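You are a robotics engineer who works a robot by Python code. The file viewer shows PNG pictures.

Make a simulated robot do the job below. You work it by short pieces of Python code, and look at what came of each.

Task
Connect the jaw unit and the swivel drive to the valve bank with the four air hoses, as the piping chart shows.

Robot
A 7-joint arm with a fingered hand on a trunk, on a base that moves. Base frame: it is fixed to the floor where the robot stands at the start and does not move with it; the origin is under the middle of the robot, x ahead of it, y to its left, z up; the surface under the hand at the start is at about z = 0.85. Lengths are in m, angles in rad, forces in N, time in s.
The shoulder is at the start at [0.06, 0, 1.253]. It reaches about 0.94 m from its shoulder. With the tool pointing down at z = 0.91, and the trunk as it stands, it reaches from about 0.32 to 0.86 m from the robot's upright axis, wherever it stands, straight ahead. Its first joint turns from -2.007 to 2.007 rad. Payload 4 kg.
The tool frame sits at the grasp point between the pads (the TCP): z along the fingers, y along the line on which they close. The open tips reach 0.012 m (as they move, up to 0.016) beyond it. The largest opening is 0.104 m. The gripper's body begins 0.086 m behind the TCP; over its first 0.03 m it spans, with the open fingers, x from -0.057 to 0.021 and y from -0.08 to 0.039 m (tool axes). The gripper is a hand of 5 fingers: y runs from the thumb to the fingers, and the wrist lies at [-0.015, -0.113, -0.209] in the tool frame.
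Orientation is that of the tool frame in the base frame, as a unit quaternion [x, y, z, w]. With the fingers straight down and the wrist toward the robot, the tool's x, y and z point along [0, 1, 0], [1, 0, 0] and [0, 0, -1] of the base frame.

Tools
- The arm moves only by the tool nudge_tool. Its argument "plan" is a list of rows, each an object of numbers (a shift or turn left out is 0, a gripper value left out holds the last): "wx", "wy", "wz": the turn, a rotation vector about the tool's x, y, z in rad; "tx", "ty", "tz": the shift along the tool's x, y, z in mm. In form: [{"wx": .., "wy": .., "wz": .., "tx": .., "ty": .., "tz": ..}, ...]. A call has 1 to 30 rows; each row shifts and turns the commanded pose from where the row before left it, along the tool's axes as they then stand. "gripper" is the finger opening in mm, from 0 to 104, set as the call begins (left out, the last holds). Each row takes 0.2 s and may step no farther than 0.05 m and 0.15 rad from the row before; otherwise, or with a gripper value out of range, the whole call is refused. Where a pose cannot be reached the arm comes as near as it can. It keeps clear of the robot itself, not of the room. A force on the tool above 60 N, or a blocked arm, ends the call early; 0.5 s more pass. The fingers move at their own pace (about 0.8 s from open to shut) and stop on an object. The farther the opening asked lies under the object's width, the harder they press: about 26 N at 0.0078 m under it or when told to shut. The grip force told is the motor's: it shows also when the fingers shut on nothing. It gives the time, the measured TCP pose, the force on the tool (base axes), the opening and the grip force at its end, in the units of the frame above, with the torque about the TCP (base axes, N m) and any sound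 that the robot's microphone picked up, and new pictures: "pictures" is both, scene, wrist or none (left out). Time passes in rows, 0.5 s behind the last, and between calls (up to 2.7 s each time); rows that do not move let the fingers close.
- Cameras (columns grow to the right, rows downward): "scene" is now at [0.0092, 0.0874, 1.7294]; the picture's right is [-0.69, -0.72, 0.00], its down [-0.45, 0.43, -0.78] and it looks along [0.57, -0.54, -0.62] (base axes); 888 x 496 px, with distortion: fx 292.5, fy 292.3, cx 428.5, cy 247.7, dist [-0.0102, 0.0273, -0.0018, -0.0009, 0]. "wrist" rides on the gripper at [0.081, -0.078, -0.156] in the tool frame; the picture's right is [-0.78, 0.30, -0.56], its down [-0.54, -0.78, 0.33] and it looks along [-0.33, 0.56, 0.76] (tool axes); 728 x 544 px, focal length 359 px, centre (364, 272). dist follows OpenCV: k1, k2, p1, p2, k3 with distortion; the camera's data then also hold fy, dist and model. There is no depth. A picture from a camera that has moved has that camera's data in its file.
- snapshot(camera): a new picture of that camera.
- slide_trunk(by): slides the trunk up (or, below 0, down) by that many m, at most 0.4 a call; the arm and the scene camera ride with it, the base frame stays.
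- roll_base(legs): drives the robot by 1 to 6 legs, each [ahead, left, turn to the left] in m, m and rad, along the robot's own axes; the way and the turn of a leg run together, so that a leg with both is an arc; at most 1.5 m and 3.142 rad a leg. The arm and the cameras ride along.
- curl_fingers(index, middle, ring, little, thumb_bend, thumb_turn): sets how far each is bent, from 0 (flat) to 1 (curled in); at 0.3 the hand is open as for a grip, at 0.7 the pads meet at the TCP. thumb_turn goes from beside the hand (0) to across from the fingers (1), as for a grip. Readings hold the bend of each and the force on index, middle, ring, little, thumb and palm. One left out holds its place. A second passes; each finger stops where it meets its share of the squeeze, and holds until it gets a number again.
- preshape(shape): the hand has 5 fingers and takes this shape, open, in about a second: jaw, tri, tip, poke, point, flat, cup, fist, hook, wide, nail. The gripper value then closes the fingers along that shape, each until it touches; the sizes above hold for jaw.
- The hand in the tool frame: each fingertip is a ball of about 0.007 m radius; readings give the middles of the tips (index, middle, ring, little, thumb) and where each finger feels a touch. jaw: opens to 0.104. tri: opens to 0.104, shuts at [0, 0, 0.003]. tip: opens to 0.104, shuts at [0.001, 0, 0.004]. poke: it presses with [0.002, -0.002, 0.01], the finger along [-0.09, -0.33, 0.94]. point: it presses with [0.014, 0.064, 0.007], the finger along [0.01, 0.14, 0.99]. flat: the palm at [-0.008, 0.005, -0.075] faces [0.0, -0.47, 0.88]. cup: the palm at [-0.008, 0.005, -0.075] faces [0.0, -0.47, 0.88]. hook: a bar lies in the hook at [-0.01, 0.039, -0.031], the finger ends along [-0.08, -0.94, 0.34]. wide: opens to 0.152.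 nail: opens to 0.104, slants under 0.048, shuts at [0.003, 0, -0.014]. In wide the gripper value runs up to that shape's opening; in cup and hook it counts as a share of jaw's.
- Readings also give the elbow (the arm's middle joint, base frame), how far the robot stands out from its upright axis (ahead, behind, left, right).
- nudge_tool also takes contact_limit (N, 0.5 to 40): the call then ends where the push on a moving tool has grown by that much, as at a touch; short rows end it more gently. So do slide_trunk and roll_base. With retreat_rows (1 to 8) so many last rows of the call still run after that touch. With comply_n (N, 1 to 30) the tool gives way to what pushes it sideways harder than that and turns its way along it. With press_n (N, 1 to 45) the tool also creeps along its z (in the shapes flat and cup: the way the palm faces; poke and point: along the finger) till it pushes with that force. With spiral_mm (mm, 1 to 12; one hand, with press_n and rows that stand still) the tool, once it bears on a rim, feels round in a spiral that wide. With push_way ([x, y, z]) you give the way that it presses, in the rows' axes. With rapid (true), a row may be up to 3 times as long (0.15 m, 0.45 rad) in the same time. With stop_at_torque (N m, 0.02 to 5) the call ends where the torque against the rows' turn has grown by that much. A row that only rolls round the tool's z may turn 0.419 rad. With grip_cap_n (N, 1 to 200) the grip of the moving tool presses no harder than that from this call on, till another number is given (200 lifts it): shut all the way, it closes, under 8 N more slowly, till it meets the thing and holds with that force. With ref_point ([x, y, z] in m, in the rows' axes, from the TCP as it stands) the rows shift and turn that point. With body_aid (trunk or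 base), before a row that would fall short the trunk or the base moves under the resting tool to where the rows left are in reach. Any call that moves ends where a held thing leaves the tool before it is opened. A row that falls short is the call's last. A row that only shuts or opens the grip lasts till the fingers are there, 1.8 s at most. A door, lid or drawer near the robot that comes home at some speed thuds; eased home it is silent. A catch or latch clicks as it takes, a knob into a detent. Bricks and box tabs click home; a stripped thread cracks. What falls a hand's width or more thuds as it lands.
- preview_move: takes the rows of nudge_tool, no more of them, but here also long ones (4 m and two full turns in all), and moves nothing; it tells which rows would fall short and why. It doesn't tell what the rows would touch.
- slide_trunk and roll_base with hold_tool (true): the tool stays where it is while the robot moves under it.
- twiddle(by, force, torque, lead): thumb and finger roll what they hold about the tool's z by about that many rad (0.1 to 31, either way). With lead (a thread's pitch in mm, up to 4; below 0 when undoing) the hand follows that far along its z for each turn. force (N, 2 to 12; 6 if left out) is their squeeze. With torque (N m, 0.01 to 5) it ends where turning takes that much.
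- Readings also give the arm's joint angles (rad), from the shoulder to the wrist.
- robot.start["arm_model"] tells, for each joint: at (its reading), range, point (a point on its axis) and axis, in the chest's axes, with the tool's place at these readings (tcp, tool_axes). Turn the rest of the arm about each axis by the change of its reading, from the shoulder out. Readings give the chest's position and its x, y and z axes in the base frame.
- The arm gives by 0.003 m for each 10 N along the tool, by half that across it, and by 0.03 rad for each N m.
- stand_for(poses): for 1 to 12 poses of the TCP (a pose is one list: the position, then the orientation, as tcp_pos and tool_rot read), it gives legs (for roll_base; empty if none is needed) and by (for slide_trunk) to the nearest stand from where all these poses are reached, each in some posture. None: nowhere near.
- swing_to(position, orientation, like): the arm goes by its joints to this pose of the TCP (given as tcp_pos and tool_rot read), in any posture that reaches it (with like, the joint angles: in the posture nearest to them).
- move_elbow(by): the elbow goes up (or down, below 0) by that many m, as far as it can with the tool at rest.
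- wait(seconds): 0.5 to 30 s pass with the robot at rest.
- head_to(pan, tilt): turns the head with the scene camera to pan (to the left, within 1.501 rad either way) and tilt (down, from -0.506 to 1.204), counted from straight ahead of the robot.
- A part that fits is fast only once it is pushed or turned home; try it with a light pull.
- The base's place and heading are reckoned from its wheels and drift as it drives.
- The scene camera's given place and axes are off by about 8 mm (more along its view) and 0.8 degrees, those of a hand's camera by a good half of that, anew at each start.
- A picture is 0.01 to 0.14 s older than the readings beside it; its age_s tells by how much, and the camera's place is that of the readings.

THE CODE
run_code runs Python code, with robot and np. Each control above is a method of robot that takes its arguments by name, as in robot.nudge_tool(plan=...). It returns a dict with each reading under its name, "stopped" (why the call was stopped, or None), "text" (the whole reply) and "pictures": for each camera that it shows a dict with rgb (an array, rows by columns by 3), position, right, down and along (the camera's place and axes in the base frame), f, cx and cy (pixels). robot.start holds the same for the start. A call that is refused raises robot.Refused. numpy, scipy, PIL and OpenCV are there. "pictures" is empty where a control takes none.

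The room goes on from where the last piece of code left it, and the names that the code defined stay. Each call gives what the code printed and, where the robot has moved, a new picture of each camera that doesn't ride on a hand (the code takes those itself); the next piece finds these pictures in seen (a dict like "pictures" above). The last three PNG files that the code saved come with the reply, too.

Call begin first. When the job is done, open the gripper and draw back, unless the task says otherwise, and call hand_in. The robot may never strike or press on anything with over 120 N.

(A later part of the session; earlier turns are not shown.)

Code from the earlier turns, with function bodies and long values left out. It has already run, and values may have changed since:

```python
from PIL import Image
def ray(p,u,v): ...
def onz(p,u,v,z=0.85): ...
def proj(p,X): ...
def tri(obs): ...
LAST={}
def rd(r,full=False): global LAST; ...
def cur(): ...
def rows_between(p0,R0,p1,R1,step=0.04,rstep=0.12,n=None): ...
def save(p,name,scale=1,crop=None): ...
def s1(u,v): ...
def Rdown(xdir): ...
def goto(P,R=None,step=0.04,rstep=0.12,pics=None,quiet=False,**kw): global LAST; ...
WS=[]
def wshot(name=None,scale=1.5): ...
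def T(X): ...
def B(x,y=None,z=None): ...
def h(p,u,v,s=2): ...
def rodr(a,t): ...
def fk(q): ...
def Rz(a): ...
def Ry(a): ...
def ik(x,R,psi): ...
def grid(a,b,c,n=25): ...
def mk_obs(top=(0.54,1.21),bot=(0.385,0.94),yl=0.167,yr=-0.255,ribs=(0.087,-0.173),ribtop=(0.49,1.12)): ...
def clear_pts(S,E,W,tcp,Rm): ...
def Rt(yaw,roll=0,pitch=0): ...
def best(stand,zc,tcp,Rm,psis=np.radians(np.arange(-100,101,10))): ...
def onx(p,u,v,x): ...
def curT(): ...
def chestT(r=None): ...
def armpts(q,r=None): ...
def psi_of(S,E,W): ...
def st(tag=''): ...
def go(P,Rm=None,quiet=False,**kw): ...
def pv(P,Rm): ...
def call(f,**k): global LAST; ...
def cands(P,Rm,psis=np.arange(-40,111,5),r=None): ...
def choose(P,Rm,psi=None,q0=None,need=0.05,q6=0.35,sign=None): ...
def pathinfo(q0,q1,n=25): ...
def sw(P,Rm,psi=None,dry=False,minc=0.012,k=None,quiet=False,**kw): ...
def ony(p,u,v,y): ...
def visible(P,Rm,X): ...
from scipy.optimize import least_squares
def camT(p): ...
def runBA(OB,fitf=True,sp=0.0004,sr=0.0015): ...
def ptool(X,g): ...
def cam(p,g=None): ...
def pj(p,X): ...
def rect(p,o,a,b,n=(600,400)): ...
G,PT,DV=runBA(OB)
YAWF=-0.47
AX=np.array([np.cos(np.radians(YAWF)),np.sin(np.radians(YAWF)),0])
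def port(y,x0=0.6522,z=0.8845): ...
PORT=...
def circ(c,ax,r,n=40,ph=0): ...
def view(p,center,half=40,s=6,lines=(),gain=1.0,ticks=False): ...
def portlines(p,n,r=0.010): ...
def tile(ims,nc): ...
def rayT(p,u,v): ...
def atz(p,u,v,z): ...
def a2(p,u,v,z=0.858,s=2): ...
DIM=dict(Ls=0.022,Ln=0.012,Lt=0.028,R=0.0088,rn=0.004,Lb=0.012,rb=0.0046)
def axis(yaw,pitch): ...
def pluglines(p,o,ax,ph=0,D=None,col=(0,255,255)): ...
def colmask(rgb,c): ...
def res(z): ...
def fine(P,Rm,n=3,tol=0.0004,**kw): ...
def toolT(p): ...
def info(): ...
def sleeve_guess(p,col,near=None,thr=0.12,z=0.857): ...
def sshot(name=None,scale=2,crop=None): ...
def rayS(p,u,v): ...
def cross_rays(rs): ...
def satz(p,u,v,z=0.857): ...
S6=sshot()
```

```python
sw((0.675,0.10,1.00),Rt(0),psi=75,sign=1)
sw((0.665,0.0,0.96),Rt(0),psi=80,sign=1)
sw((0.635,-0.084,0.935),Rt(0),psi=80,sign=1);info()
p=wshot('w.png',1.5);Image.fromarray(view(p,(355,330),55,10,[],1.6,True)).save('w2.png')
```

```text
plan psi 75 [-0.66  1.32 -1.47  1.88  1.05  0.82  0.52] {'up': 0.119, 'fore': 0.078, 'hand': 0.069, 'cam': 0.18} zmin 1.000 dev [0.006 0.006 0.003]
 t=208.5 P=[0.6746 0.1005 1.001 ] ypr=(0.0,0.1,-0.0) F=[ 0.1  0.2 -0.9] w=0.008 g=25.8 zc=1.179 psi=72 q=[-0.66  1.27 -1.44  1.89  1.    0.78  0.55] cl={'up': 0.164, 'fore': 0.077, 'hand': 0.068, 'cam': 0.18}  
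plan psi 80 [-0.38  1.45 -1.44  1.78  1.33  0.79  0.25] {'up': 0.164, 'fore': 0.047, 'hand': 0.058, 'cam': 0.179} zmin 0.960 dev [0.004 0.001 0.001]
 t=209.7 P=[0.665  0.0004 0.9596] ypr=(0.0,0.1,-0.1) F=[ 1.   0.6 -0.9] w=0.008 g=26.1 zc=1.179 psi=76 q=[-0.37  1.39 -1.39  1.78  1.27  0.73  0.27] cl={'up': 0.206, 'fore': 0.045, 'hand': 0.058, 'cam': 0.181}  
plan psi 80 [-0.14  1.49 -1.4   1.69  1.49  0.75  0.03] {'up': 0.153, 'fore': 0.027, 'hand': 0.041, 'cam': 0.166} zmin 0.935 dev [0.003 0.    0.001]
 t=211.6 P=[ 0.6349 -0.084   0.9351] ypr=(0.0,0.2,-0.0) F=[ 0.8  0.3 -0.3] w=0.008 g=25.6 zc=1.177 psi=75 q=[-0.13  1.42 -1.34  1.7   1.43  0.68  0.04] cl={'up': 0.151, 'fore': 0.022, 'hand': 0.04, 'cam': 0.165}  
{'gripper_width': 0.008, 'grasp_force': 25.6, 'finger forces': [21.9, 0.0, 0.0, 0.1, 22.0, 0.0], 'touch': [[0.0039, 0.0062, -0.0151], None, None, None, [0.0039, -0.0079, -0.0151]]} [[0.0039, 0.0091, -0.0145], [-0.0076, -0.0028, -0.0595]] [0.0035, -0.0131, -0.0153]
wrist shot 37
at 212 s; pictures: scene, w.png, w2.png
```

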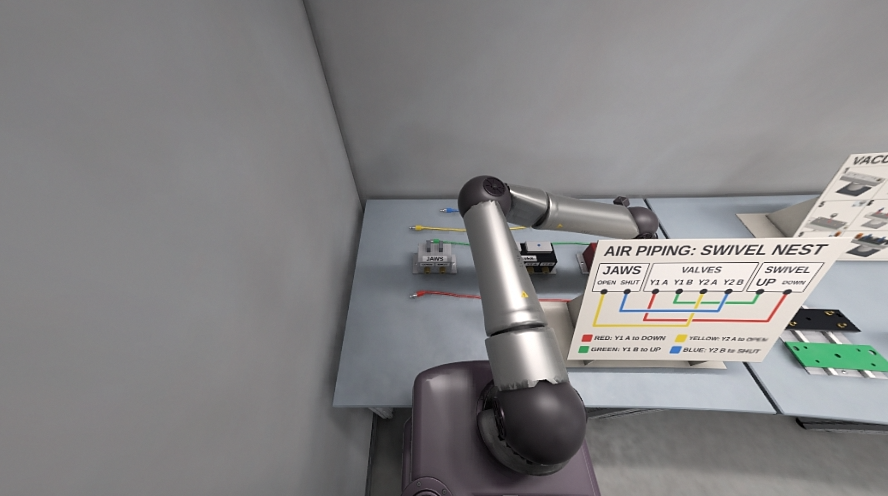

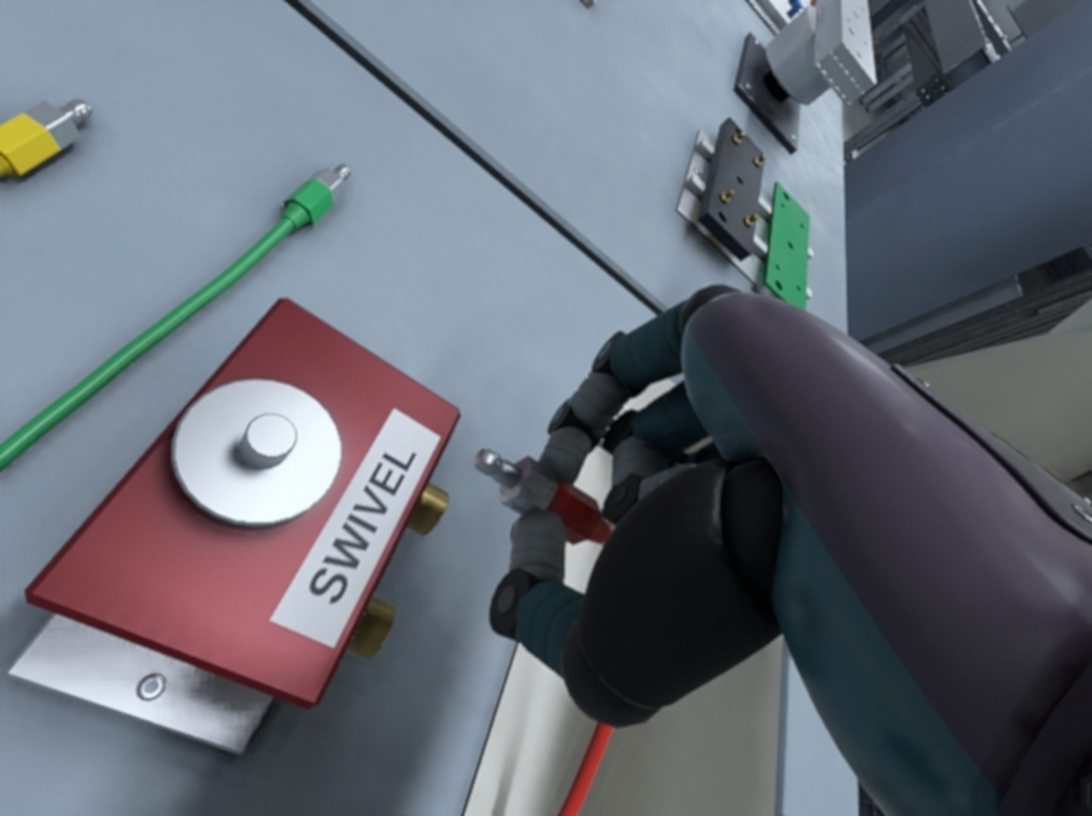

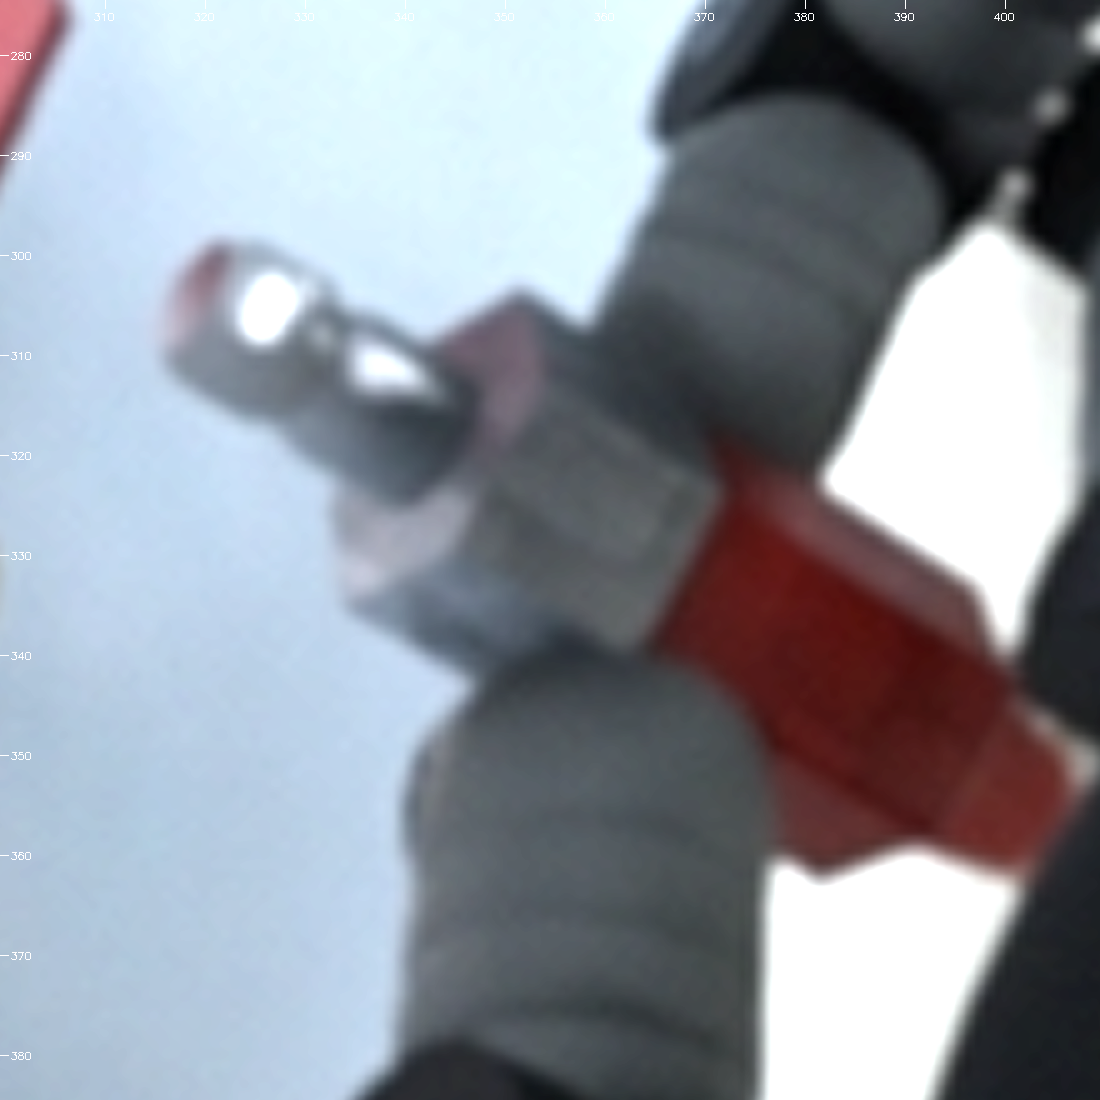

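```python
DIM['Lb']=0.0200  # ball centre ahead of the sleeve's front
def fitplug(p,picks,ypin=-0.001,xpin=0.003,ph0=30,show=True,zpin=-0.0145):
    tp,Rm=toolT(p)
    def un(z):
        o=tp+Rm@z[:3];a=Rm@np.array([1,np.tan(np.radians(z[3])),np.tan(np.radians(z[4]))]);return o,a/np.linalg.norm(a)
    def res(z):
        o,ax=un(z);out=[]
        for k,uv in picks.items():
            if k=='ball': out+=list((pj(p,o+DIM['Lb']*ax)-uv)/0.5)
            else:
                s={'n':DIM['Ln'],'j':0,'r':-DIM['Ls']}[k[0]]
                out+=list((pj(p,circ(o+s*ax,ax,DIM['R'],6,np.radians(z[5]))[int(k[1])])-uv)/0.8)
        y=z[1]+(xpin-z[0])*np.tan(np.radians(z[3]));zz=z[2]+(xpin-z[0])*np.tan(np.radians(z[4]))
        return np.r_[out,(y-ypin)/0.0003,(zz-zpin)/0.002,z[3]/3,z[4]/8]
    s=least_squares(res,[0.007,ypin,zpin,0,0,ph0],x_scale=[1e-3]*3+[1,1,5],loss='soft_l1',f_scale=2)
    z=s.x;o,ax=un(z);a=Rm.T@ax;ball=z[:3]+DIM['Lb']*a
    print('o',z[:3],'yaw(+y) %.1f pitch(+z) %.1f roll %.0f'%tuple(z[3:]),'ball',ball,'res',np.round(s.fun,1),'sd',np.sqrt(np.diag(np.linalg.inv(s.jac.T@s.jac))))
    L=pluglines(p,o,ax,z[5])[:-4]+[(pj(p,o+DIM['Lb']*ax)+358.8*0.0036/np.linalg.norm(o+DIM['Lb']*ax-cam(p)[0])*np.c_[np.cos(np.linspace(0,6.3,30)),np.sin(np.linspace(0,6.3,30))],(0,255,255))]
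    if show: Image.fromarray(view(p,(355,330),55,8,L,1.6,True)).save('fit.png')
    return dict(o=z[:3],a=a,ball=ball,ph=z[5])
H=fitplug(WS[37],dict(ball=(324.5,307.5),n0=(351.5,303),n1=(354,311),n2=(347.5,327),n3=(334.5,335),n4=(332.5,326),j0=(370.5,318),j1=(372,324),j2=(365,338.5),r0=(397,333),r2=(393,357.5),r3=(381.5,362.5)))
```

```text
o [ 0.0058 -0.001  -0.0124] yaw(+y) 0.3 pitch(+z) -0.5 roll 17 ball [ 0.0258 -0.0009 -0.0126] res [ 1.6 -0.1  0.2  0.1  0.3 -0.  -2.5  0.7  0.1  0.   0.5  0.2 -1.8 -4.3
  0.6 -1.5 -1.   1.  -0.7 -0.4  0.7  0.1  0.4  1.6 -0.2  1.1  0.1 -0.1] sd [0.0003 0.0003 0.0006 0.662  0.9986 1.3622]
at 212 s; pictures: fit.png
```

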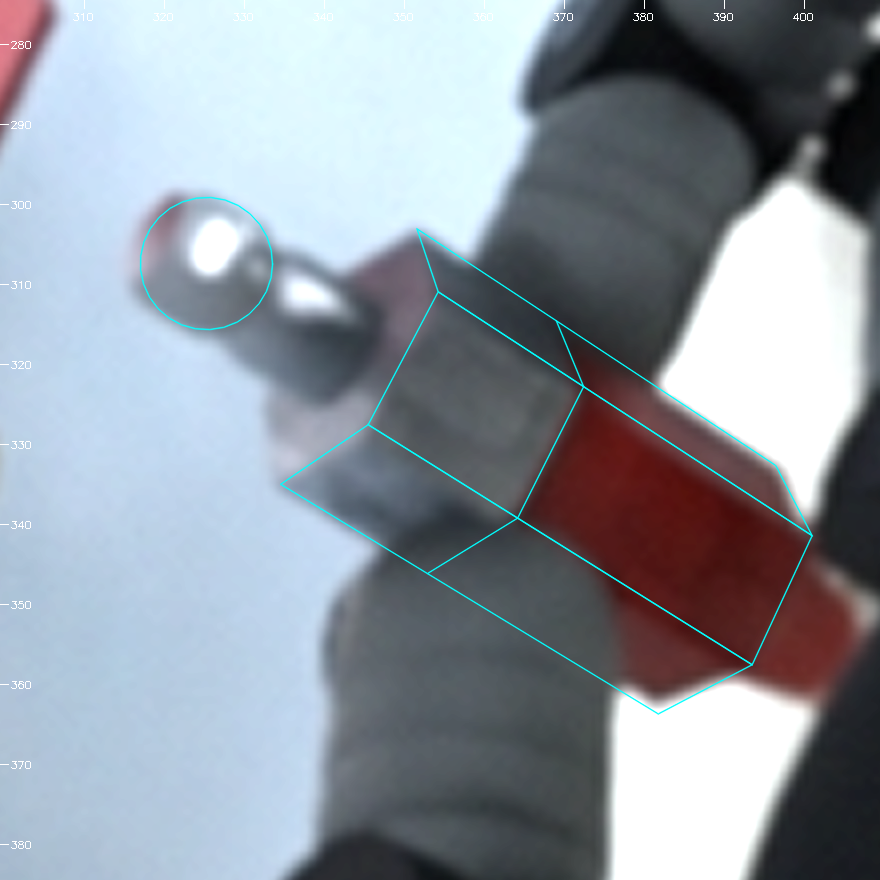

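```python
def tgt(n,H,gap,Rm=None,off=(0,0,0)):
    Rm=Rt(YAWF) if Rm is None else Rm
    return PORT[n]+np.array(off)-(0.004+gap)*AX-Rm@H['ball'],Rm
P,Rm=tgt('DOWN',H,0.005);print(P)
go((0.622,P[1],0.905),Rm,step=0.005,contact_limit=5)
go(P,Rm,step=0.005,contact_limit=5)
fine(P,Rm)
def check(n,H,name='w.png'):
    p=wshot();tp,Rm=toolT(p);o=tp+Rm@H['o'];ax=Rm@H['a'];b=tp+Rm@H['ball']
    print('ball - port (mm)',((b-PORT[n])*1000).round(1))
    L=portlines(p,n,0.0093)+pluglines(p,o,ax,H['ph'])[:-4]+[(pj(p,b),(0,255,255))]+[(pj(p,PT[k]),(255,255,0)) for k in PT if k[1:2]=='l']
    Image.fromarray(np.hstack([view(p,(305,310),85,4,l,1.3,True) for l in ([],L)])).save(name);return p
p=check('DOWN',H);save(p,'w2.png',1.5)
```

```text
[ 0.615  -0.0864  0.8719]
 t=213.6 P=[ 0.6222 -0.0869  0.905 ] ypr=(-0.6,-0.3,0.0) F=[-0.2  0.  -0.3] w=0.0077 g=25.9 zc=1.177 psi=74 q=[-0.1   1.45 -1.28  1.71  1.48  0.62  0.01] cl={'up': 0.145, 'fore': 0.026, 'hand': 0.046, 'cam': 0.163}  
 t=215.3 P=[ 0.6156 -0.0877  0.8733] ypr=(-0.6,-0.1,0.0) F=[-0.4 -0.2 -0.2] w=0.0076 g=25.5 zc=1.181 psi=73 q=[-0.08  1.5  -1.22  1.71  1.58  0.57 -0.05] cl={'up': 0.14, 'fore': 0.034, 'hand': 0.044, 'cam': 0.152}  
 t=217.2 P=[ 0.6161 -0.0875  0.8743] ypr=(-0.7,-0.1,-0.1) F=[-0.  -0.7 -0.3] w=0.0076 g=25.9 zc=1.181 psi=73 q=[-0.08  1.5  -1.22  1.7   1.57  0.57 -0.04] cl={'up': 0.14, 'fore': 0.035, 'hand': 0.045, 'cam': 0.153}  
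wrist shot 38
ball - port (mm) [-7.5 -1.2  0.8]
at 217 s; pictures: scene, w.png, w2.png
```

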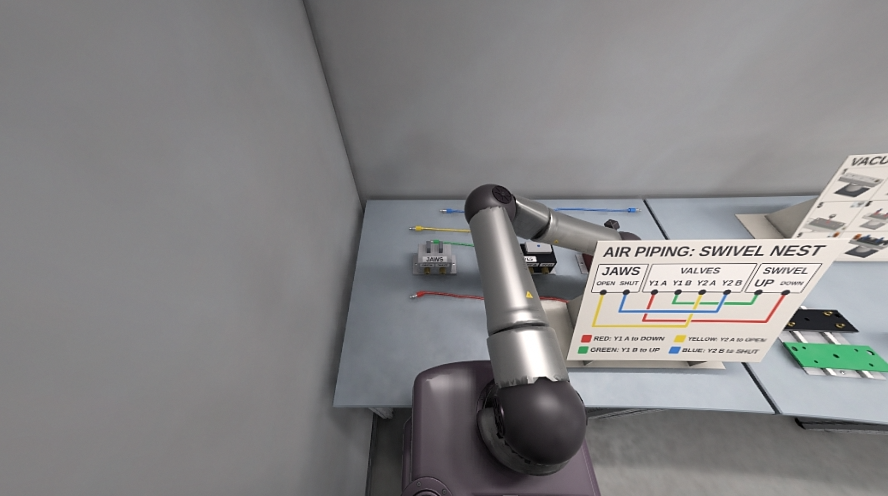

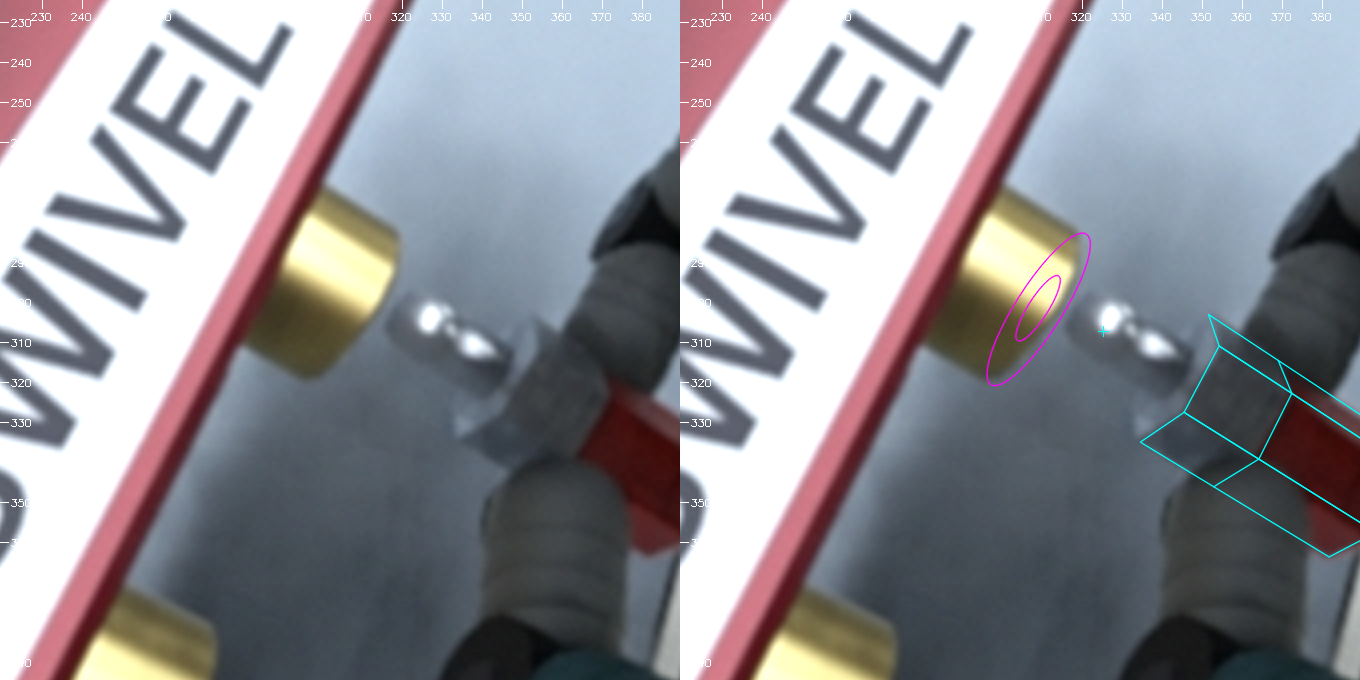

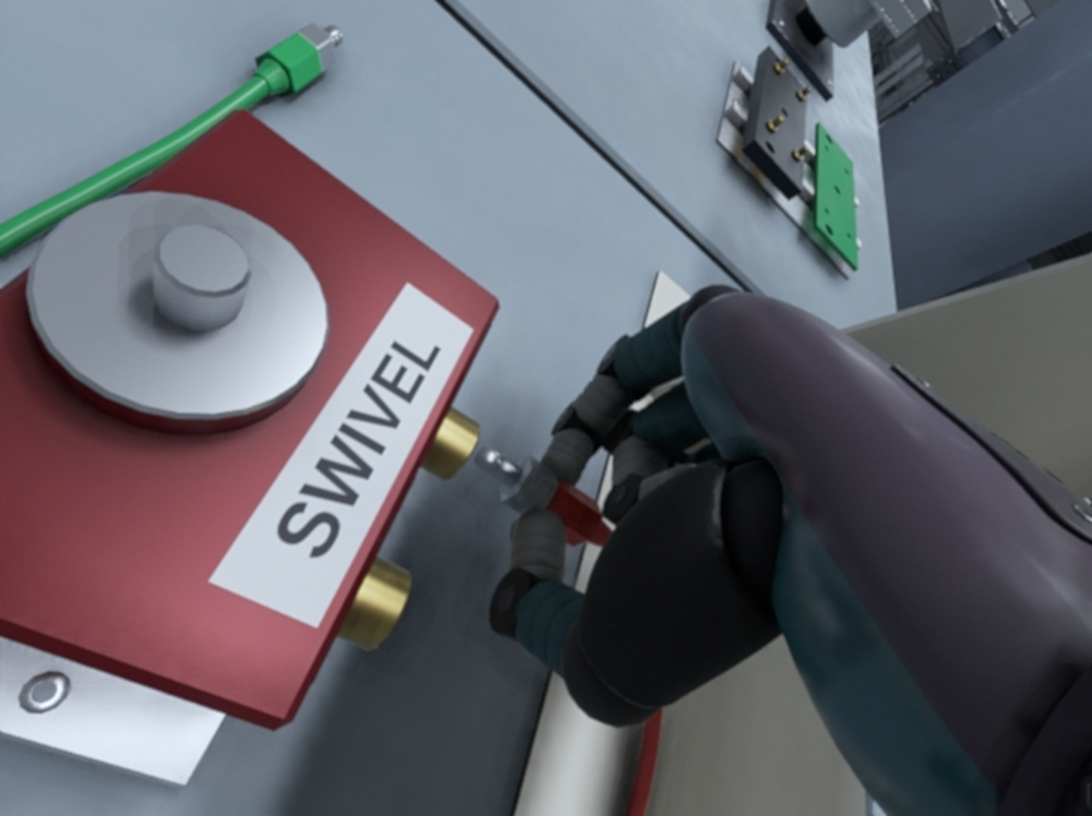

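```python
def shift(d,n=None,step=0.002,**kw):
    """relative shift in bench axes (m)"""
    _,Rm=curT();t=Rm.T@np.array(d,float)*1000
    n=n or max(1,int(np.ceil(np.linalg.norm(d)/step)))
    return call('nudge_tool',plan=[dict(tx=float(t[0]/n),ty=float(t[1]/n),tz=float(t[2]/n))]*n,**kw)
shift((0,0.0011,-0.001));st()
for i in range(8):
    shift(AX*0.002,n=2,contact_limit=8);st();
    if LAST['stopped'] or abs(T(LAST['ft_force'])[0])>6:break
print(LAST['text'])
p=check('DOWN',H)
```

```text
t=217.6 P=[ 0.6165 -0.086   0.8723] ypr=(-0.7,-0.1,0.0) F=[ 0.  -0.5 -0.6] w=0.0075 g=26.3 zc=1.181 psi=73 q=[-0.08  1.5  -1.22  1.7   1.57  0.56 -0.04] cl={'up': 0.14, 'fore': 0.035, 'hand': 0.045, 'cam': 0.152}  
 t=218.6 P=[ 0.6157 -0.0861  0.8731] ypr=(-0.7,-0.1,-0.1) F=[0.1 0.7 0.1] w=0.0075 g=26.3 zc=1.178 psi=74 q=[-0.09  1.5  -1.23  1.7   1.57  0.58 -0.04] cl={'up': 0.14, 'fore': 0.035, 'hand': 0.046, 'cam': 0.151}  
 t=219.3 P=[ 0.6179 -0.0864  0.8714] ypr=(-0.7,-0.0,-0.1) F=[ 0.1 -0.1 -0.8] w=0.0075 g=26.3 zc=1.178 psi=74 q=[-0.09  1.51 -1.23  1.7   1.56  0.58 -0.02] cl={'up': 0.14, 'fore': 0.037, 'hand': 0.047, 'cam': 0.153}  
 t=220.0 P=[ 0.6205 -0.0862  0.8716] ypr=(-0.7,-0.1,-0.1) F=[-0.1 -0.5 -0.3] w=0.0075 g=25.6 zc=1.178 psi=74 q=[-0.09  1.51 -1.23  1.69  1.55  0.58 -0.01] cl={'up': 0.14, 'fore': 0.039, 'hand': 0.049, 'cam': 0.155}  
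 t=220.7 P=[ 0.6233 -0.0854  0.8713] ypr=(-0.7,-0.2,-0.1) F=[-1.  -1.8 -0.8] w=0.0072 g=26.0 zc=1.178 psi=74 q=[-0.09  1.51 -1.23  1.69  1.55  0.58 -0.  ] cl={'up': 0.141, 'fore': 0.04, 'hand': 0.05, 'cam': 0.158}  
 t=221.5 P=[ 0.6245 -0.0862  0.8699] ypr=(-0.7,-0.1,-0.1) F=[-2.5 -0.  -1.5] w=0.0072 g=26.0 zc=1.178 psi=74 q=[-0.09  1.51 -1.23  1.68  1.54  0.58  0.01] cl={'up': 0.141, 'fore': 0.041, 'hand': 0.051, 'cam': 0.159}  
 t=222.2 P=[ 0.6255 -0.0874  0.8719] ypr=(-0.7,-0.2,-0.1) F=[-5.2 -1.7 -0.3] w=0.0071 g=26.1 zc=1.179 psi=74 q=[-0.09  1.51 -1.23  1.67  1.53  0.58  0.02] cl={'up': 0.14, 'fore': 0.042, 'hand': 0.054, 'cam': 0.161}  
 t=223.1 P=[ 0.6277 -0.0865  0.8708] ypr=(-0.7,-0.1,-0.1) F=[-6.1 -1.7 -0.4] w=0.0071 g=25.9 zc=1.179 psi=74 q=[-0.09  1.52 -1.23  1.67  1.53  0.59  0.03] cl={'up': 0.14, 'fore': 0.043, 'hand': 0.056, 'cam': 0.162}  
t: 223.1
tcp_pos: [0.5861, -0.2409, 0.8708]
tool_rot: [0.991, -0.132, -0.001, -0.001]
ft_force: [-6.3, -0.1, -0.4]
wrist_torque: [-0.01, -0.1, -0.04]
gripper_width: 0.0071
grasp_force: 25.9
shape: nail
bend: [0.75, 1.0, 1.0, 1.0, 0.5, 1.0]
finger forces: [21.9, 0.0, 0.0, 0.1, 20.1, 0.0]
fingertips: [[0.0029, 0.0105, -0.0137], [-0.0076, -0.0028, -0.0595], [-0.0262, -0.0049, -0.0658], [-0.0366, -0.0058, -0.0716], [0.0021, -0.0117, -0.0157]]
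touch: [[0.0026, 0.006, -0.0149], -, -, -, [0.0022, -0.0075, -0.0152]]
joint angles: [-0.091, 1.515, -1.234, 1.667, 1.527, 0.586, 0.028]
elbow: [0.6834, 0.1897, 1.1958]
joints allow a turn about the tool's z of: [2.443, 0.0]
trunk travel left (down, up): [-0.759, 0.231]
robot x, y, heading: [0.2842, 0.2648, -0.254]
stands out: [0.462, 0.276, 0.276, 0.466]
chest position: [0.2815, 0.2647, 1.1787]
chest axes: [[0.9668, -0.2555, -0.0012], [0.2555, 0.9668, 0.0002], [0.0011, -0.0005, 1.0]]
head pan, tilt: [0.0, 0.949]
wrist shot 39
ball - port (mm) [ 4.2  0.5 -0.6]
at 223 s; pictures: scene, w.png
```

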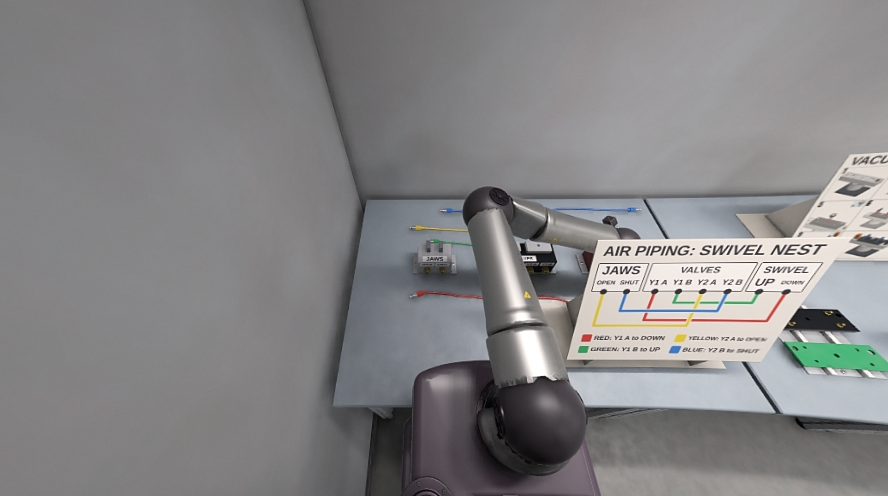

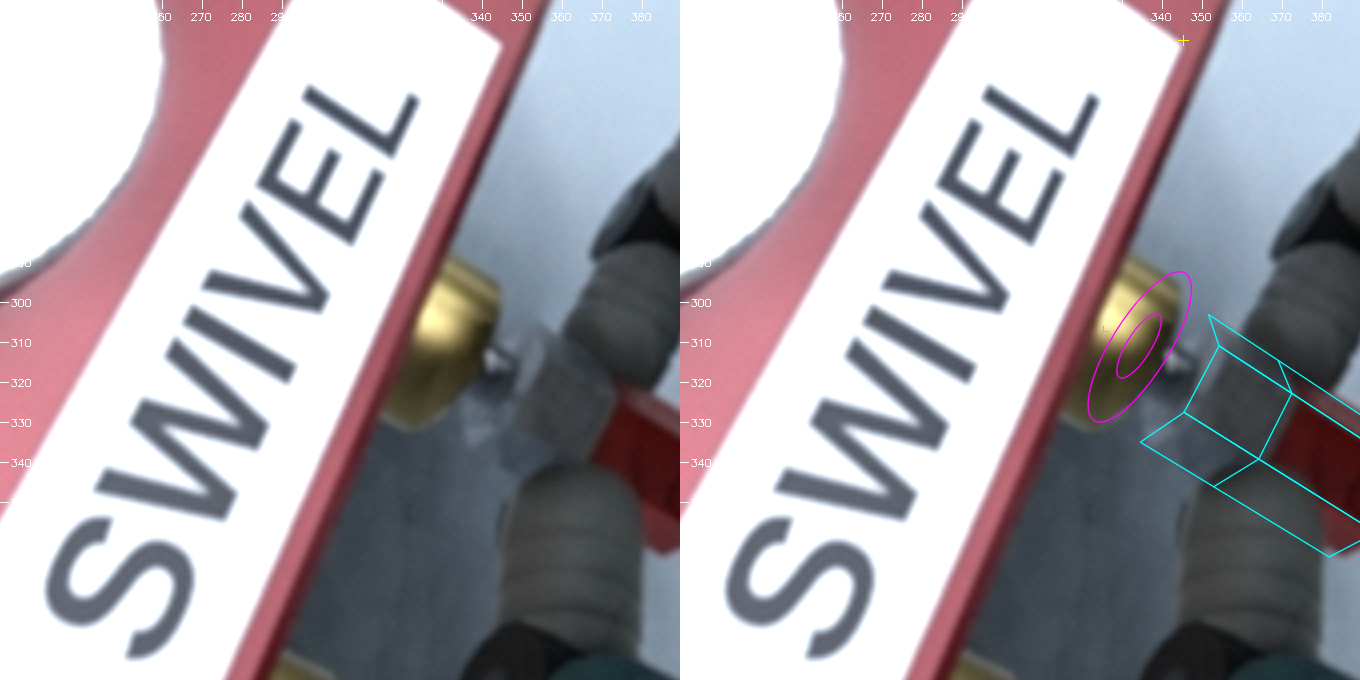

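```python
KN=set(LAST.keys())
def extra():
    e={k:LAST[k] for k in LAST if k not in KN and k not in('mean force','touch')}
    return e
def sline():
    p,_=curT();print(f"P={p} F={T(LAST['ft_force']).round(1)} w={LAST['gripper_width']} g={LAST['grasp_force']} ff={LAST['finger forces'][0],LAST['finger forces'][4]} tips={LAST['fingertips'][0][0],LAST['fingertips'][4][0]}",extra() or '',LAST['stopped'] or '')
for i in range(12):
    shift(AX*0.0012,n=1);sline()
    if LAST['stopped'] or abs(T(LAST['ft_force'])[0])>20 or extra():break
p=check('DOWN',H)
```

```text
P=[ 0.6282 -0.0864  0.8712] F=[-7.3 -0.6  0.5] w=0.0071 g=25.9 ff=(22.3, 20.7) tips=(0.0032, 0.0021)  
P=[ 0.6294 -0.0865  0.8713] F=[-7.5 -1.3 -0.4] w=0.0071 g=25.0 ff=(22.5, 21.0) tips=(0.0032, 0.0021)  
P=[ 0.6289 -0.0858  0.8716] F=[-9.3 -0.9 -1.3] w=0.0071 g=25.8 ff=(22.5, 20.9) tips=(0.0032, 0.0021)  
P=[ 0.6294 -0.086   0.8713] F=[-10.6  -1.2  -0.4] w=0.0071 g=26.2 ff=(22.4, 21.2) tips=(0.0032, 0.0014)  
P=[ 0.6294 -0.0861  0.8712] F=[-10.1  -1.6   0.7] w=0.0071 g=26.2 ff=(22.5, 21.1) tips=(0.0032, 0.0014)  
P=[ 0.6293 -0.0869  0.8708] F=[-11.3  -1.3  -0.3] w=0.0071 g=26.1 ff=(22.5, 21.5) tips=(0.0028, 0.0014)  
P=[ 0.6298 -0.0871  0.8708] F=[-14.5  -0.3  -0.4] w=0.0071 g=26.2 ff=(22.0, 22.1) tips=(0.0028, 0.0014)  
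P=[ 0.6309 -0.0876  0.8716] F=[-16.2   0.   -0.5] w=0.0071 g=26.0 ff=(22.0, 22.1) tips=(0.0041, 0.0014)  
P=[ 0.6314 -0.0876  0.8717] F=[-17.6   0.6  -1.2] w=0.0071 g=26.1 ff=(21.6, 22.2) tips=(0.0041, 0.0014)  
P=[ 0.6315 -0.0878  0.8724] F=[-19.9   1.3  -0.7] w=0.0071 g=25.8 ff=(21.3, 22.3) tips=(0.0035, 0.0014)  
P=[ 0.6339 -0.0875  0.8712] F=[-18.3   1.6  -1. ] w=0.0071 g=26.7 ff=(20.8, 22.3) tips=(0.0035, -0.0006)  
P=[ 0.6344 -0.0874  0.8711] F=[-20.2  -0.1  -0.5] w=0.0071 g=25.8 ff=(20.8, 22.3) tips=(0.0035, -0.0011)  
wrist shot 40
ball - port (mm) [10.1 -1.7  0. ]
at 228 s; pictures: scene, w.png
```

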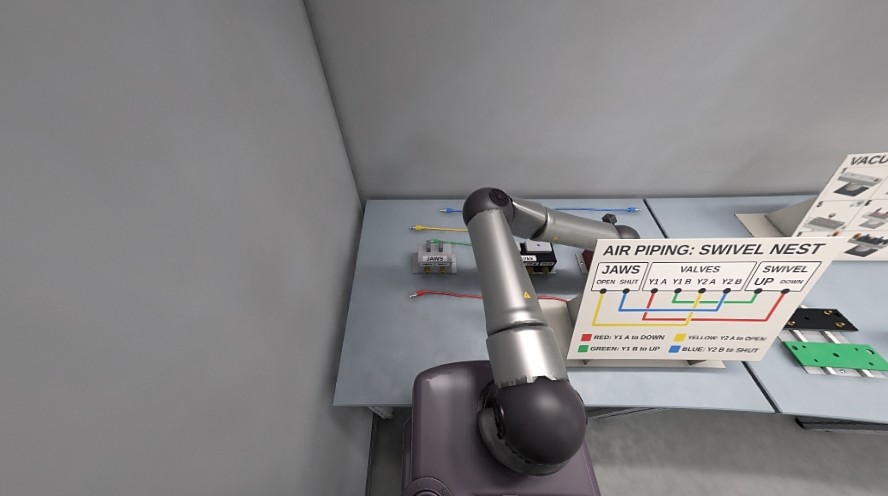

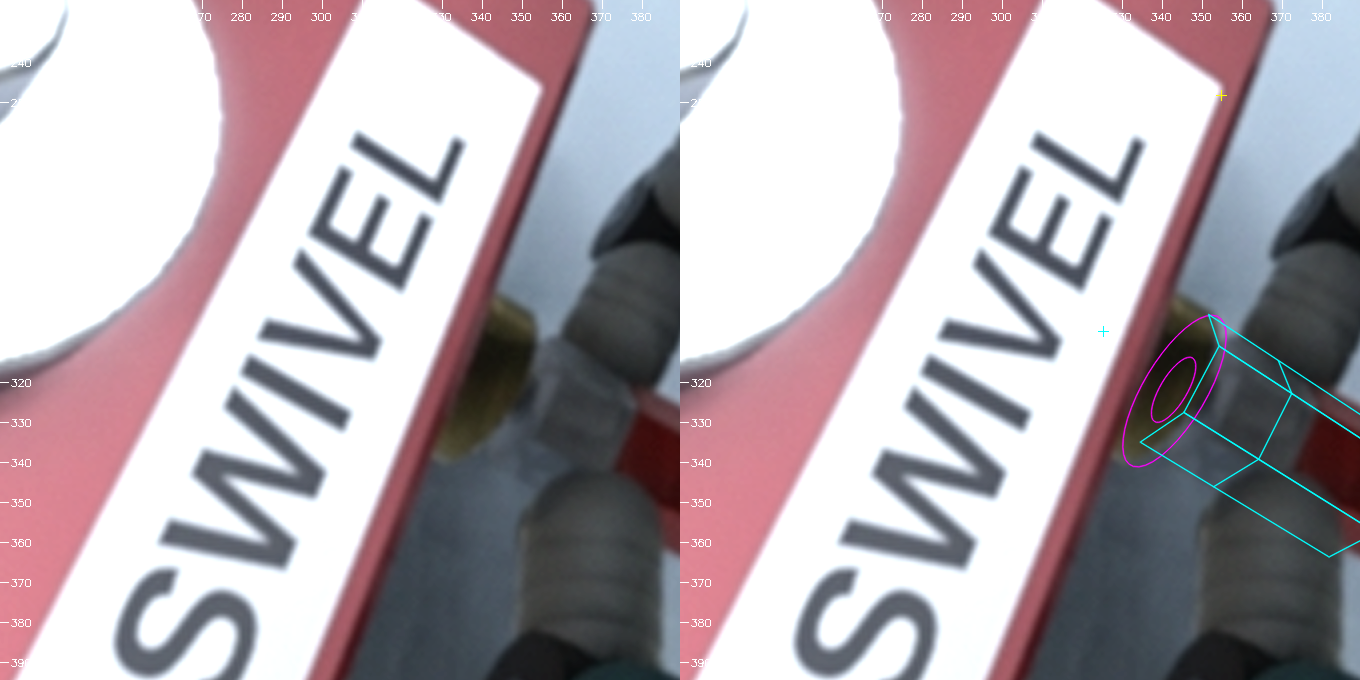

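```python
for i in range(5):
    shift(AX*0.001,n=1);sline();print('   ',LAST['touch'])
    if LAST['stopped'] or abs(T(LAST['ft_force'])[0])>27 or extra() or LAST['fingertips'][4][0]<-0.004:break
print(LAST['text'])
p=wshot();Image.fromarray(view(p,(360,330),55,9,[],1.8,True)).save('w.png')
```

```text
P=[ 0.6336 -0.087   0.8707] F=[-21.4   0.9  -0.9] w=0.007 g=25.6 ff=(20.3, 22.6) tips=(0.0035, -0.0011)  
    [[0.0029, 0.006, -0.0154], None, None, None, [-0.0009, -0.0069, -0.0149]]
P=[ 0.6356 -0.0877  0.8711] F=[-23.1   1.4  -1.3] w=0.007 g=26.1 ff=(20.1, 22.9) tips=(0.0035, -0.0024)  
    [[0.0027, 0.006, -0.0142], None, None, None, [-0.0005, -0.0071, -0.0145]]
P=[ 0.6358 -0.0878  0.8711] F=[-23.6   1.5  -0.9] w=0.007 g=25.6 ff=(20.0, 22.9) tips=(0.0035, -0.0024)  
    [[0.0032, 0.0065, -0.0151], None, None, None, [-0.002, -0.0069, -0.0147]]
P=[ 0.6361 -0.0877  0.871 ] F=[-23.3   1.4  -0.7] w=0.007 g=25.9 ff=(20.0, 23.1) tips=(0.0035, -0.0024)  
    [[0.003, 0.0065, -0.0147], None, None, None, [-0.0018, -0.0072, -0.0158]]
P=[ 0.6386 -0.0869  0.8709] F=[-21.5   1.3  -0.6] w=0.007 g=26.0 ff=(20.3, 22.9) tips=(0.0035, -0.0024) {'heard': 'snap'} 
    [[0.0029, 0.0059, -0.0152], None, None, None, [-0.0017, -0.0068, -0.0152]]
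t: 230.3
tcp_pos: [0.5965, -0.244, 0.8709]
tool_rot: [0.991, -0.136, -0.001, -0.001]
ft_force: [-20.5, 6.6, -0.6]
wrist_torque: [-0.11, -0.28, -0.08]
gripper_width: 0.007
grasp_force: 26.0
shape: nail
bend: [0.75, 1.0, 1.0, 1.0, 0.5, 1.0]
finger forces: [20.3, 0.1, 0.0, 0.1, 22.9, 0.0]
fingertips: [[0.0035, 0.0101, -0.0133], [-0.0076, -0.0028, -0.0595], [-0.0262, -0.0049, -0.0658], [-0.0366, -0.0058, -0.0716], [-0.0024, -0.012, -0.0156]]
touch: [[0.0029, 0.0059, -0.0152], -, -, -, [-0.0017, -0.0068, -0.0152]]
joint angles: [-0.093, 1.529, -1.243, 1.627, 1.477, 0.6, 0.106]
elbow: [0.6817, 0.1935, 1.1935]
joints allow a turn about the tool's z of: [2.443, 0.0]
trunk travel left (down, up): [-0.759, 0.231]
robot x, y, heading: [0.2842, 0.2648, -0.254]
stands out: [0.466, 0.276, 0.276, 0.466]
chest position: [0.28, 0.266, 1.1789]
chest axes: [[0.9669, -0.2553, 0.0002], [0.2553, 0.9669, -0.0001], [-0.0002, 0.0001, 1.0]]
head pan, tilt: [0.0, 0.949]
heard: snap
wrist shot 41
at 230 s; pictures: scene, w.png
```

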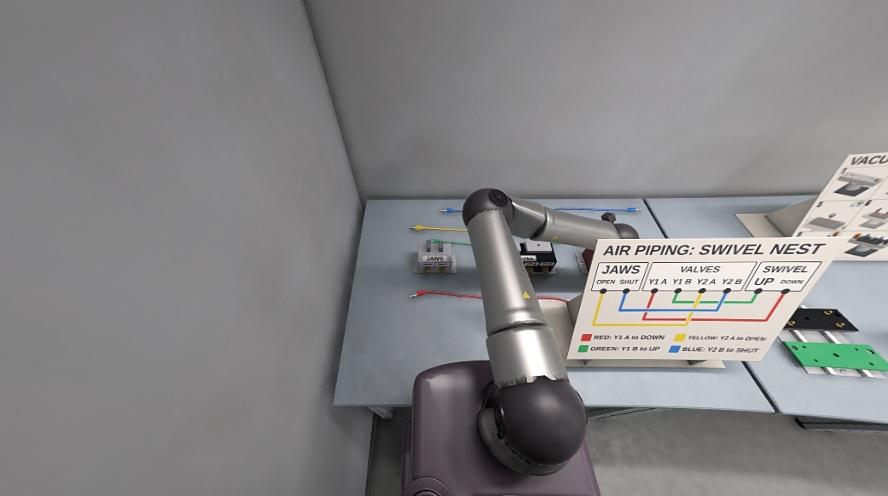

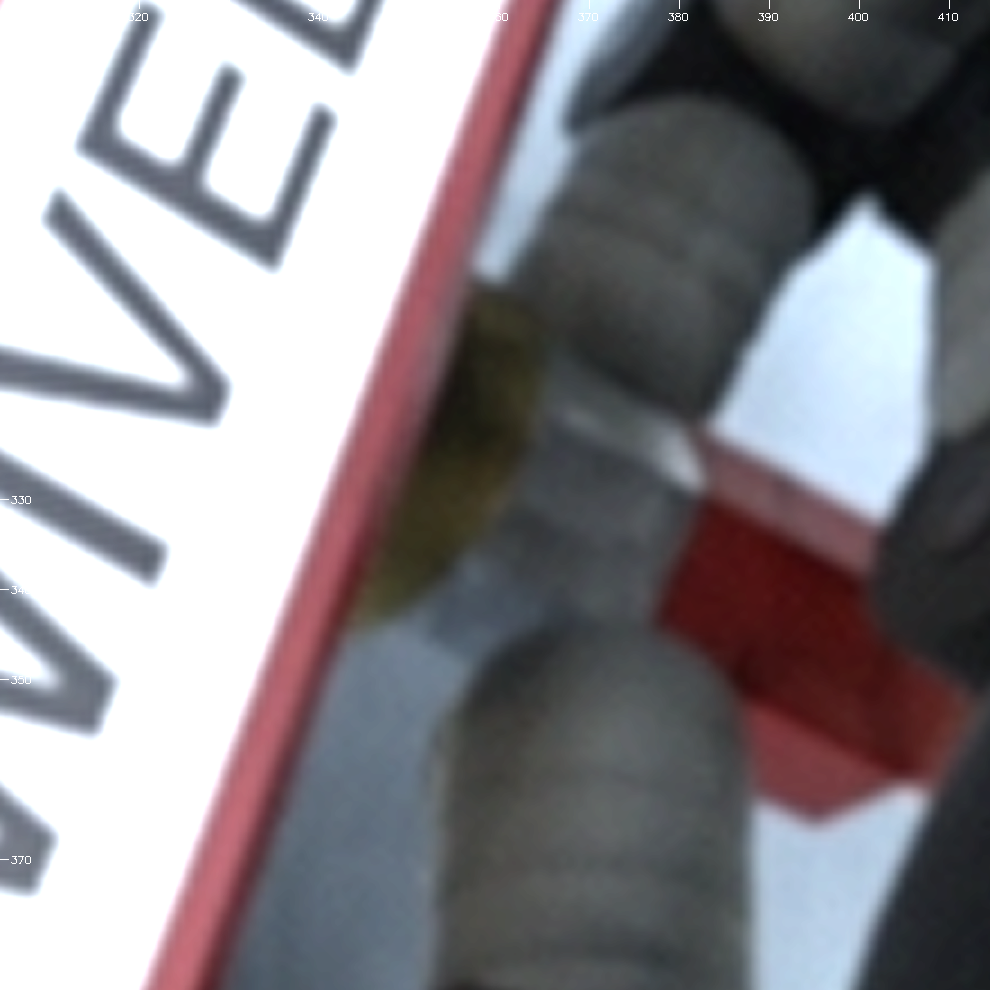

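```python
def pulltest(F=6):
    for i in range(20):
        f=T(LAST['ft_force'])[0]
        shift(-AX*(0.003 if f<-8 else 0.0015),n=1);sline()
        if T(LAST['ft_force'])[0]>F or LAST['stopped']:break
    p=wshot()
    for i in range(6):
        if T(LAST['ft_force'])[0]<1.5:break
        shift(AX*0.0012,n=1)
    sline();return p
p=pulltest();Image.fromarray(view(p,(350,330),55,9,[],1.8,True)).save('w.png')
```

```text
P=[ 0.6382 -0.0868  0.8709] F=[-15.9   0.8  -0.9] w=0.007 g=26.2 ff=(20.9, 22.3) tips=(0.0035, -0.0024)  
P=[ 0.6384 -0.0871  0.8721] F=[-12.3  -1.2  -1.1] w=0.007 g=26.1 ff=(22.3, 20.9) tips=(0.0035, -0.0014)  
P=[ 0.6375 -0.0858  0.8714] F=[-8.1 -1.7 -0.5] w=0.007 g=26.2 ff=(22.6, 21.1) tips=(0.0035, -0.0014)  
P=[ 0.6369 -0.0857  0.8715] F=[-2.6 -1.8 -1.3] w=0.007 g=25.7 ff=(23.1, 20.9) tips=(0.0035, 0.0005)  
P=[ 0.6365 -0.0856  0.8719] F=[-0.2 -2.6 -2. ] w=0.0071 g=25.9 ff=(23.2, 21.0) tips=(0.0035, 0.0005)  
P=[ 0.6362 -0.0853  0.872 ] F=[ 2.5 -2.8 -1.2] w=0.0071 g=26.2 ff=(23.8, 20.5) tips=(0.0035, 0.0005)  
P=[ 0.636  -0.0854  0.872 ] F=[ 5.1 -1.9 -1.3] w=0.0071 g=26.0 ff=(23.5, 21.4) tips=(0.0035, 0.0005)  
P=[ 0.6358 -0.0867  0.8705] F=[ 7.4 -2.5 -1. ] w=0.0071 g=26.0 ff=(23.4, 21.4) tips=(0.0046, 0.0009)  
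wrist shot 42
P=[ 0.6368 -0.0871  0.8712] F=[ 0.7  0.3 -1.1] w=0.0077 g=26.2 ff=(23.9, 23.3) tips=(0.0046, -0.0005)
at 236 s; pictures: scene, w.png
```

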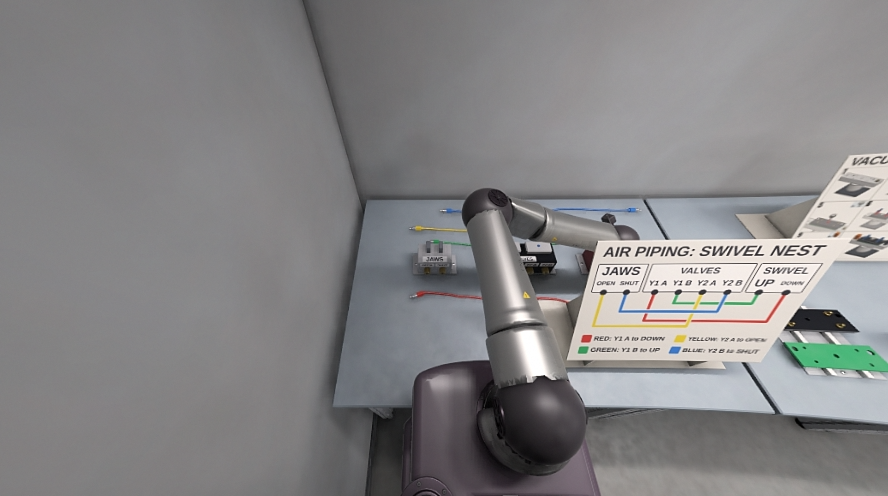

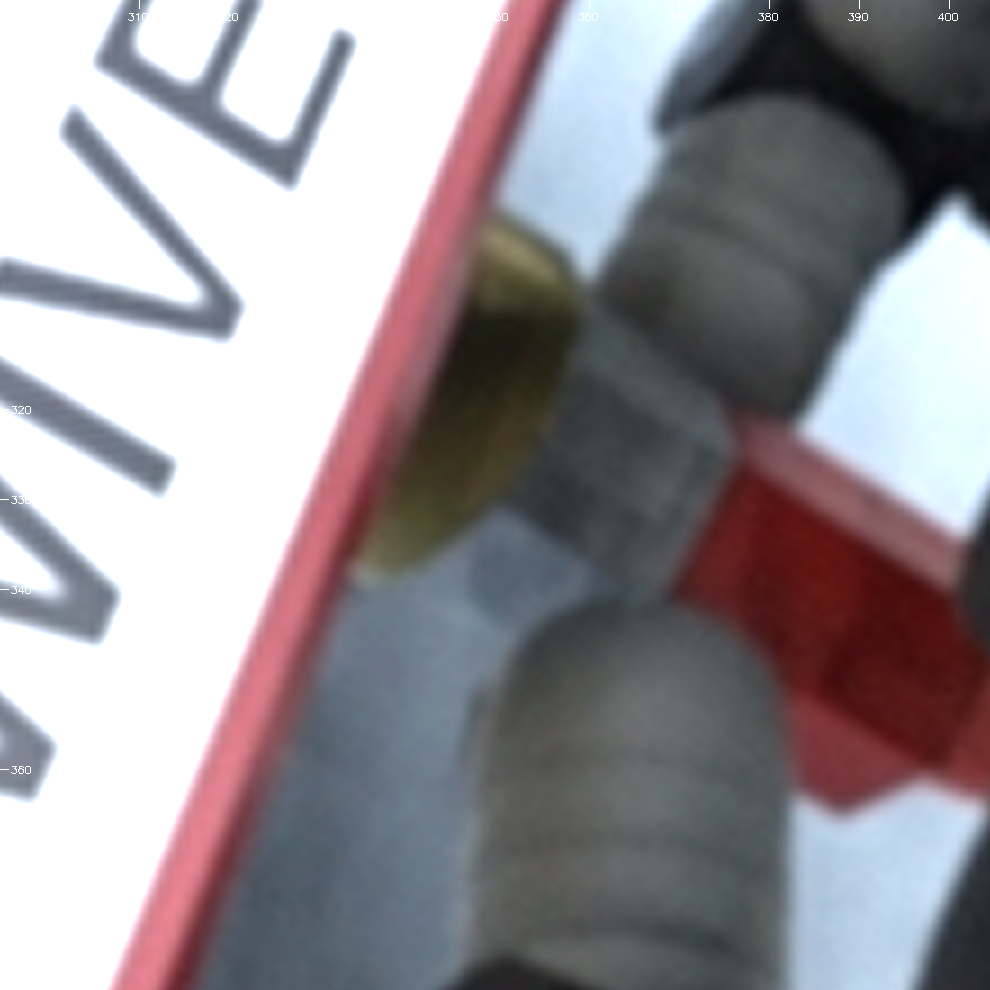

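```python
call('nudge_tool',plan=[{}]*4,gripper=28);sline()
go((0.637,-0.086,0.915),Rt(0),step=0.006,contact_limit=6)
go((0.652,-0.07,0.96),Rt(0),step=0.01);wshot('w.png',1.5)
sw((0.68,0.05,1.0),Rt(0),psi=76,sign=1)
sw((0.67,0.22,1.03),Rt(0),psi=60,sign=1)
sw((0.66,0.36,1.05),Rt(50),psi=30);wshot('w2.png',1.5)
```

```text
P=[ 0.6368 -0.0871  0.8717] F=[ 0.3 -0.7  0.5] w=0.0288 g=0.0 ff=(0.0, 0.0) tips=(0.0023, 0.0021)  
 t=240.2 P=[ 0.636  -0.0857  0.9142] ypr=(-0.1,0.2,0.1) F=[ 0.2 -0.5 -0.4] w=0.0288 g=0.0 zc=1.184 psi=75 q=[-0.11  1.46 -1.3   1.68  1.47  0.65  0.04] cl={'up': 0.147, 'fore': 0.03, 'hand': 0.053, 'cam': 0.174}  
 t=241.8 P=[ 0.6529 -0.0693  0.9615] ypr=(-0.1,-0.3,0.2) F=[ 0.3 -0.5 -0.2] w=0.0288 g=0.1 zc=1.184 psi=77 q=[-0.18  1.42 -1.4   1.68  1.34  0.74  0.14] cl={'up': 0.166, 'fore': 0.033, 'hand': 0.047, 'cam': 0.171}  
wrist shot 43
plan psi 76 [-0.52  1.34 -1.47  1.81  1.13  0.81  0.41] {'up': 0.166, 'fore': 0.033, 'hand': 0.047, 'cam': 0.17} zmin 0.963 dev [0.005 0.001 0.001]
 t=243.3 P=[0.6801 0.0522 1.0002] ypr=(-0.2,0.1,-0.1) F=[-0.1  0.2 -0.6] w=0.0288 g=0.0 zc=1.187 psi=78 q=[-0.52  1.37 -1.48  1.81  1.15  0.83  0.41] cl={'up': 0.198, 'fore': 0.069, 'hand': 0.07, 'cam': 0.185}  
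plan psi 60 [-0.98  1.06 -1.38  1.95  0.56  0.8   1.04] {'up': 0.114, 'fore': 0.069, 'hand': 0.07, 'cam': 0.185} zmin 1.001 dev [0.007 0.005 0.001]
 t=245.6 P=[0.6708 0.2199 1.0299] ypr=(0.0,0.2,-0.1) F=[-0.7  0.3  0.2] w=0.0288 g=0.0 zc=1.184 psi=60 q=[-0.98  1.05 -1.38  1.95  0.56  0.8   1.04] cl={'up': 0.116, 'fore': 0.121, 'hand': 0.101, 'cam': 0.214}  
plan psi 30 [-1.34  0.54 -1.22  2.18 -0.04  0.35  1.01] {'up': 0.116, 'fore': 0.121, 'hand': 0.099, 'cam': 0.211} zmin 1.030 dev [0.002 0.012 0.004]
 t=247.4 P=[0.6597 0.3604 1.0495] ypr=(50.0,-0.1,0.2) F=[ 0.2  1.  -0.5] w=0.0288 g=0.0 zc=1.184 psi=31 q=[-1.35  0.55 -1.23  2.19 -0.02  0.35  0.99] cl={'up': 0.186, 'fore': 0.191, 'hand': 0.177, 'cam': 0.242}  
wrist shot 44
at 247 s; pictures: scene, w.png, w2.png
```

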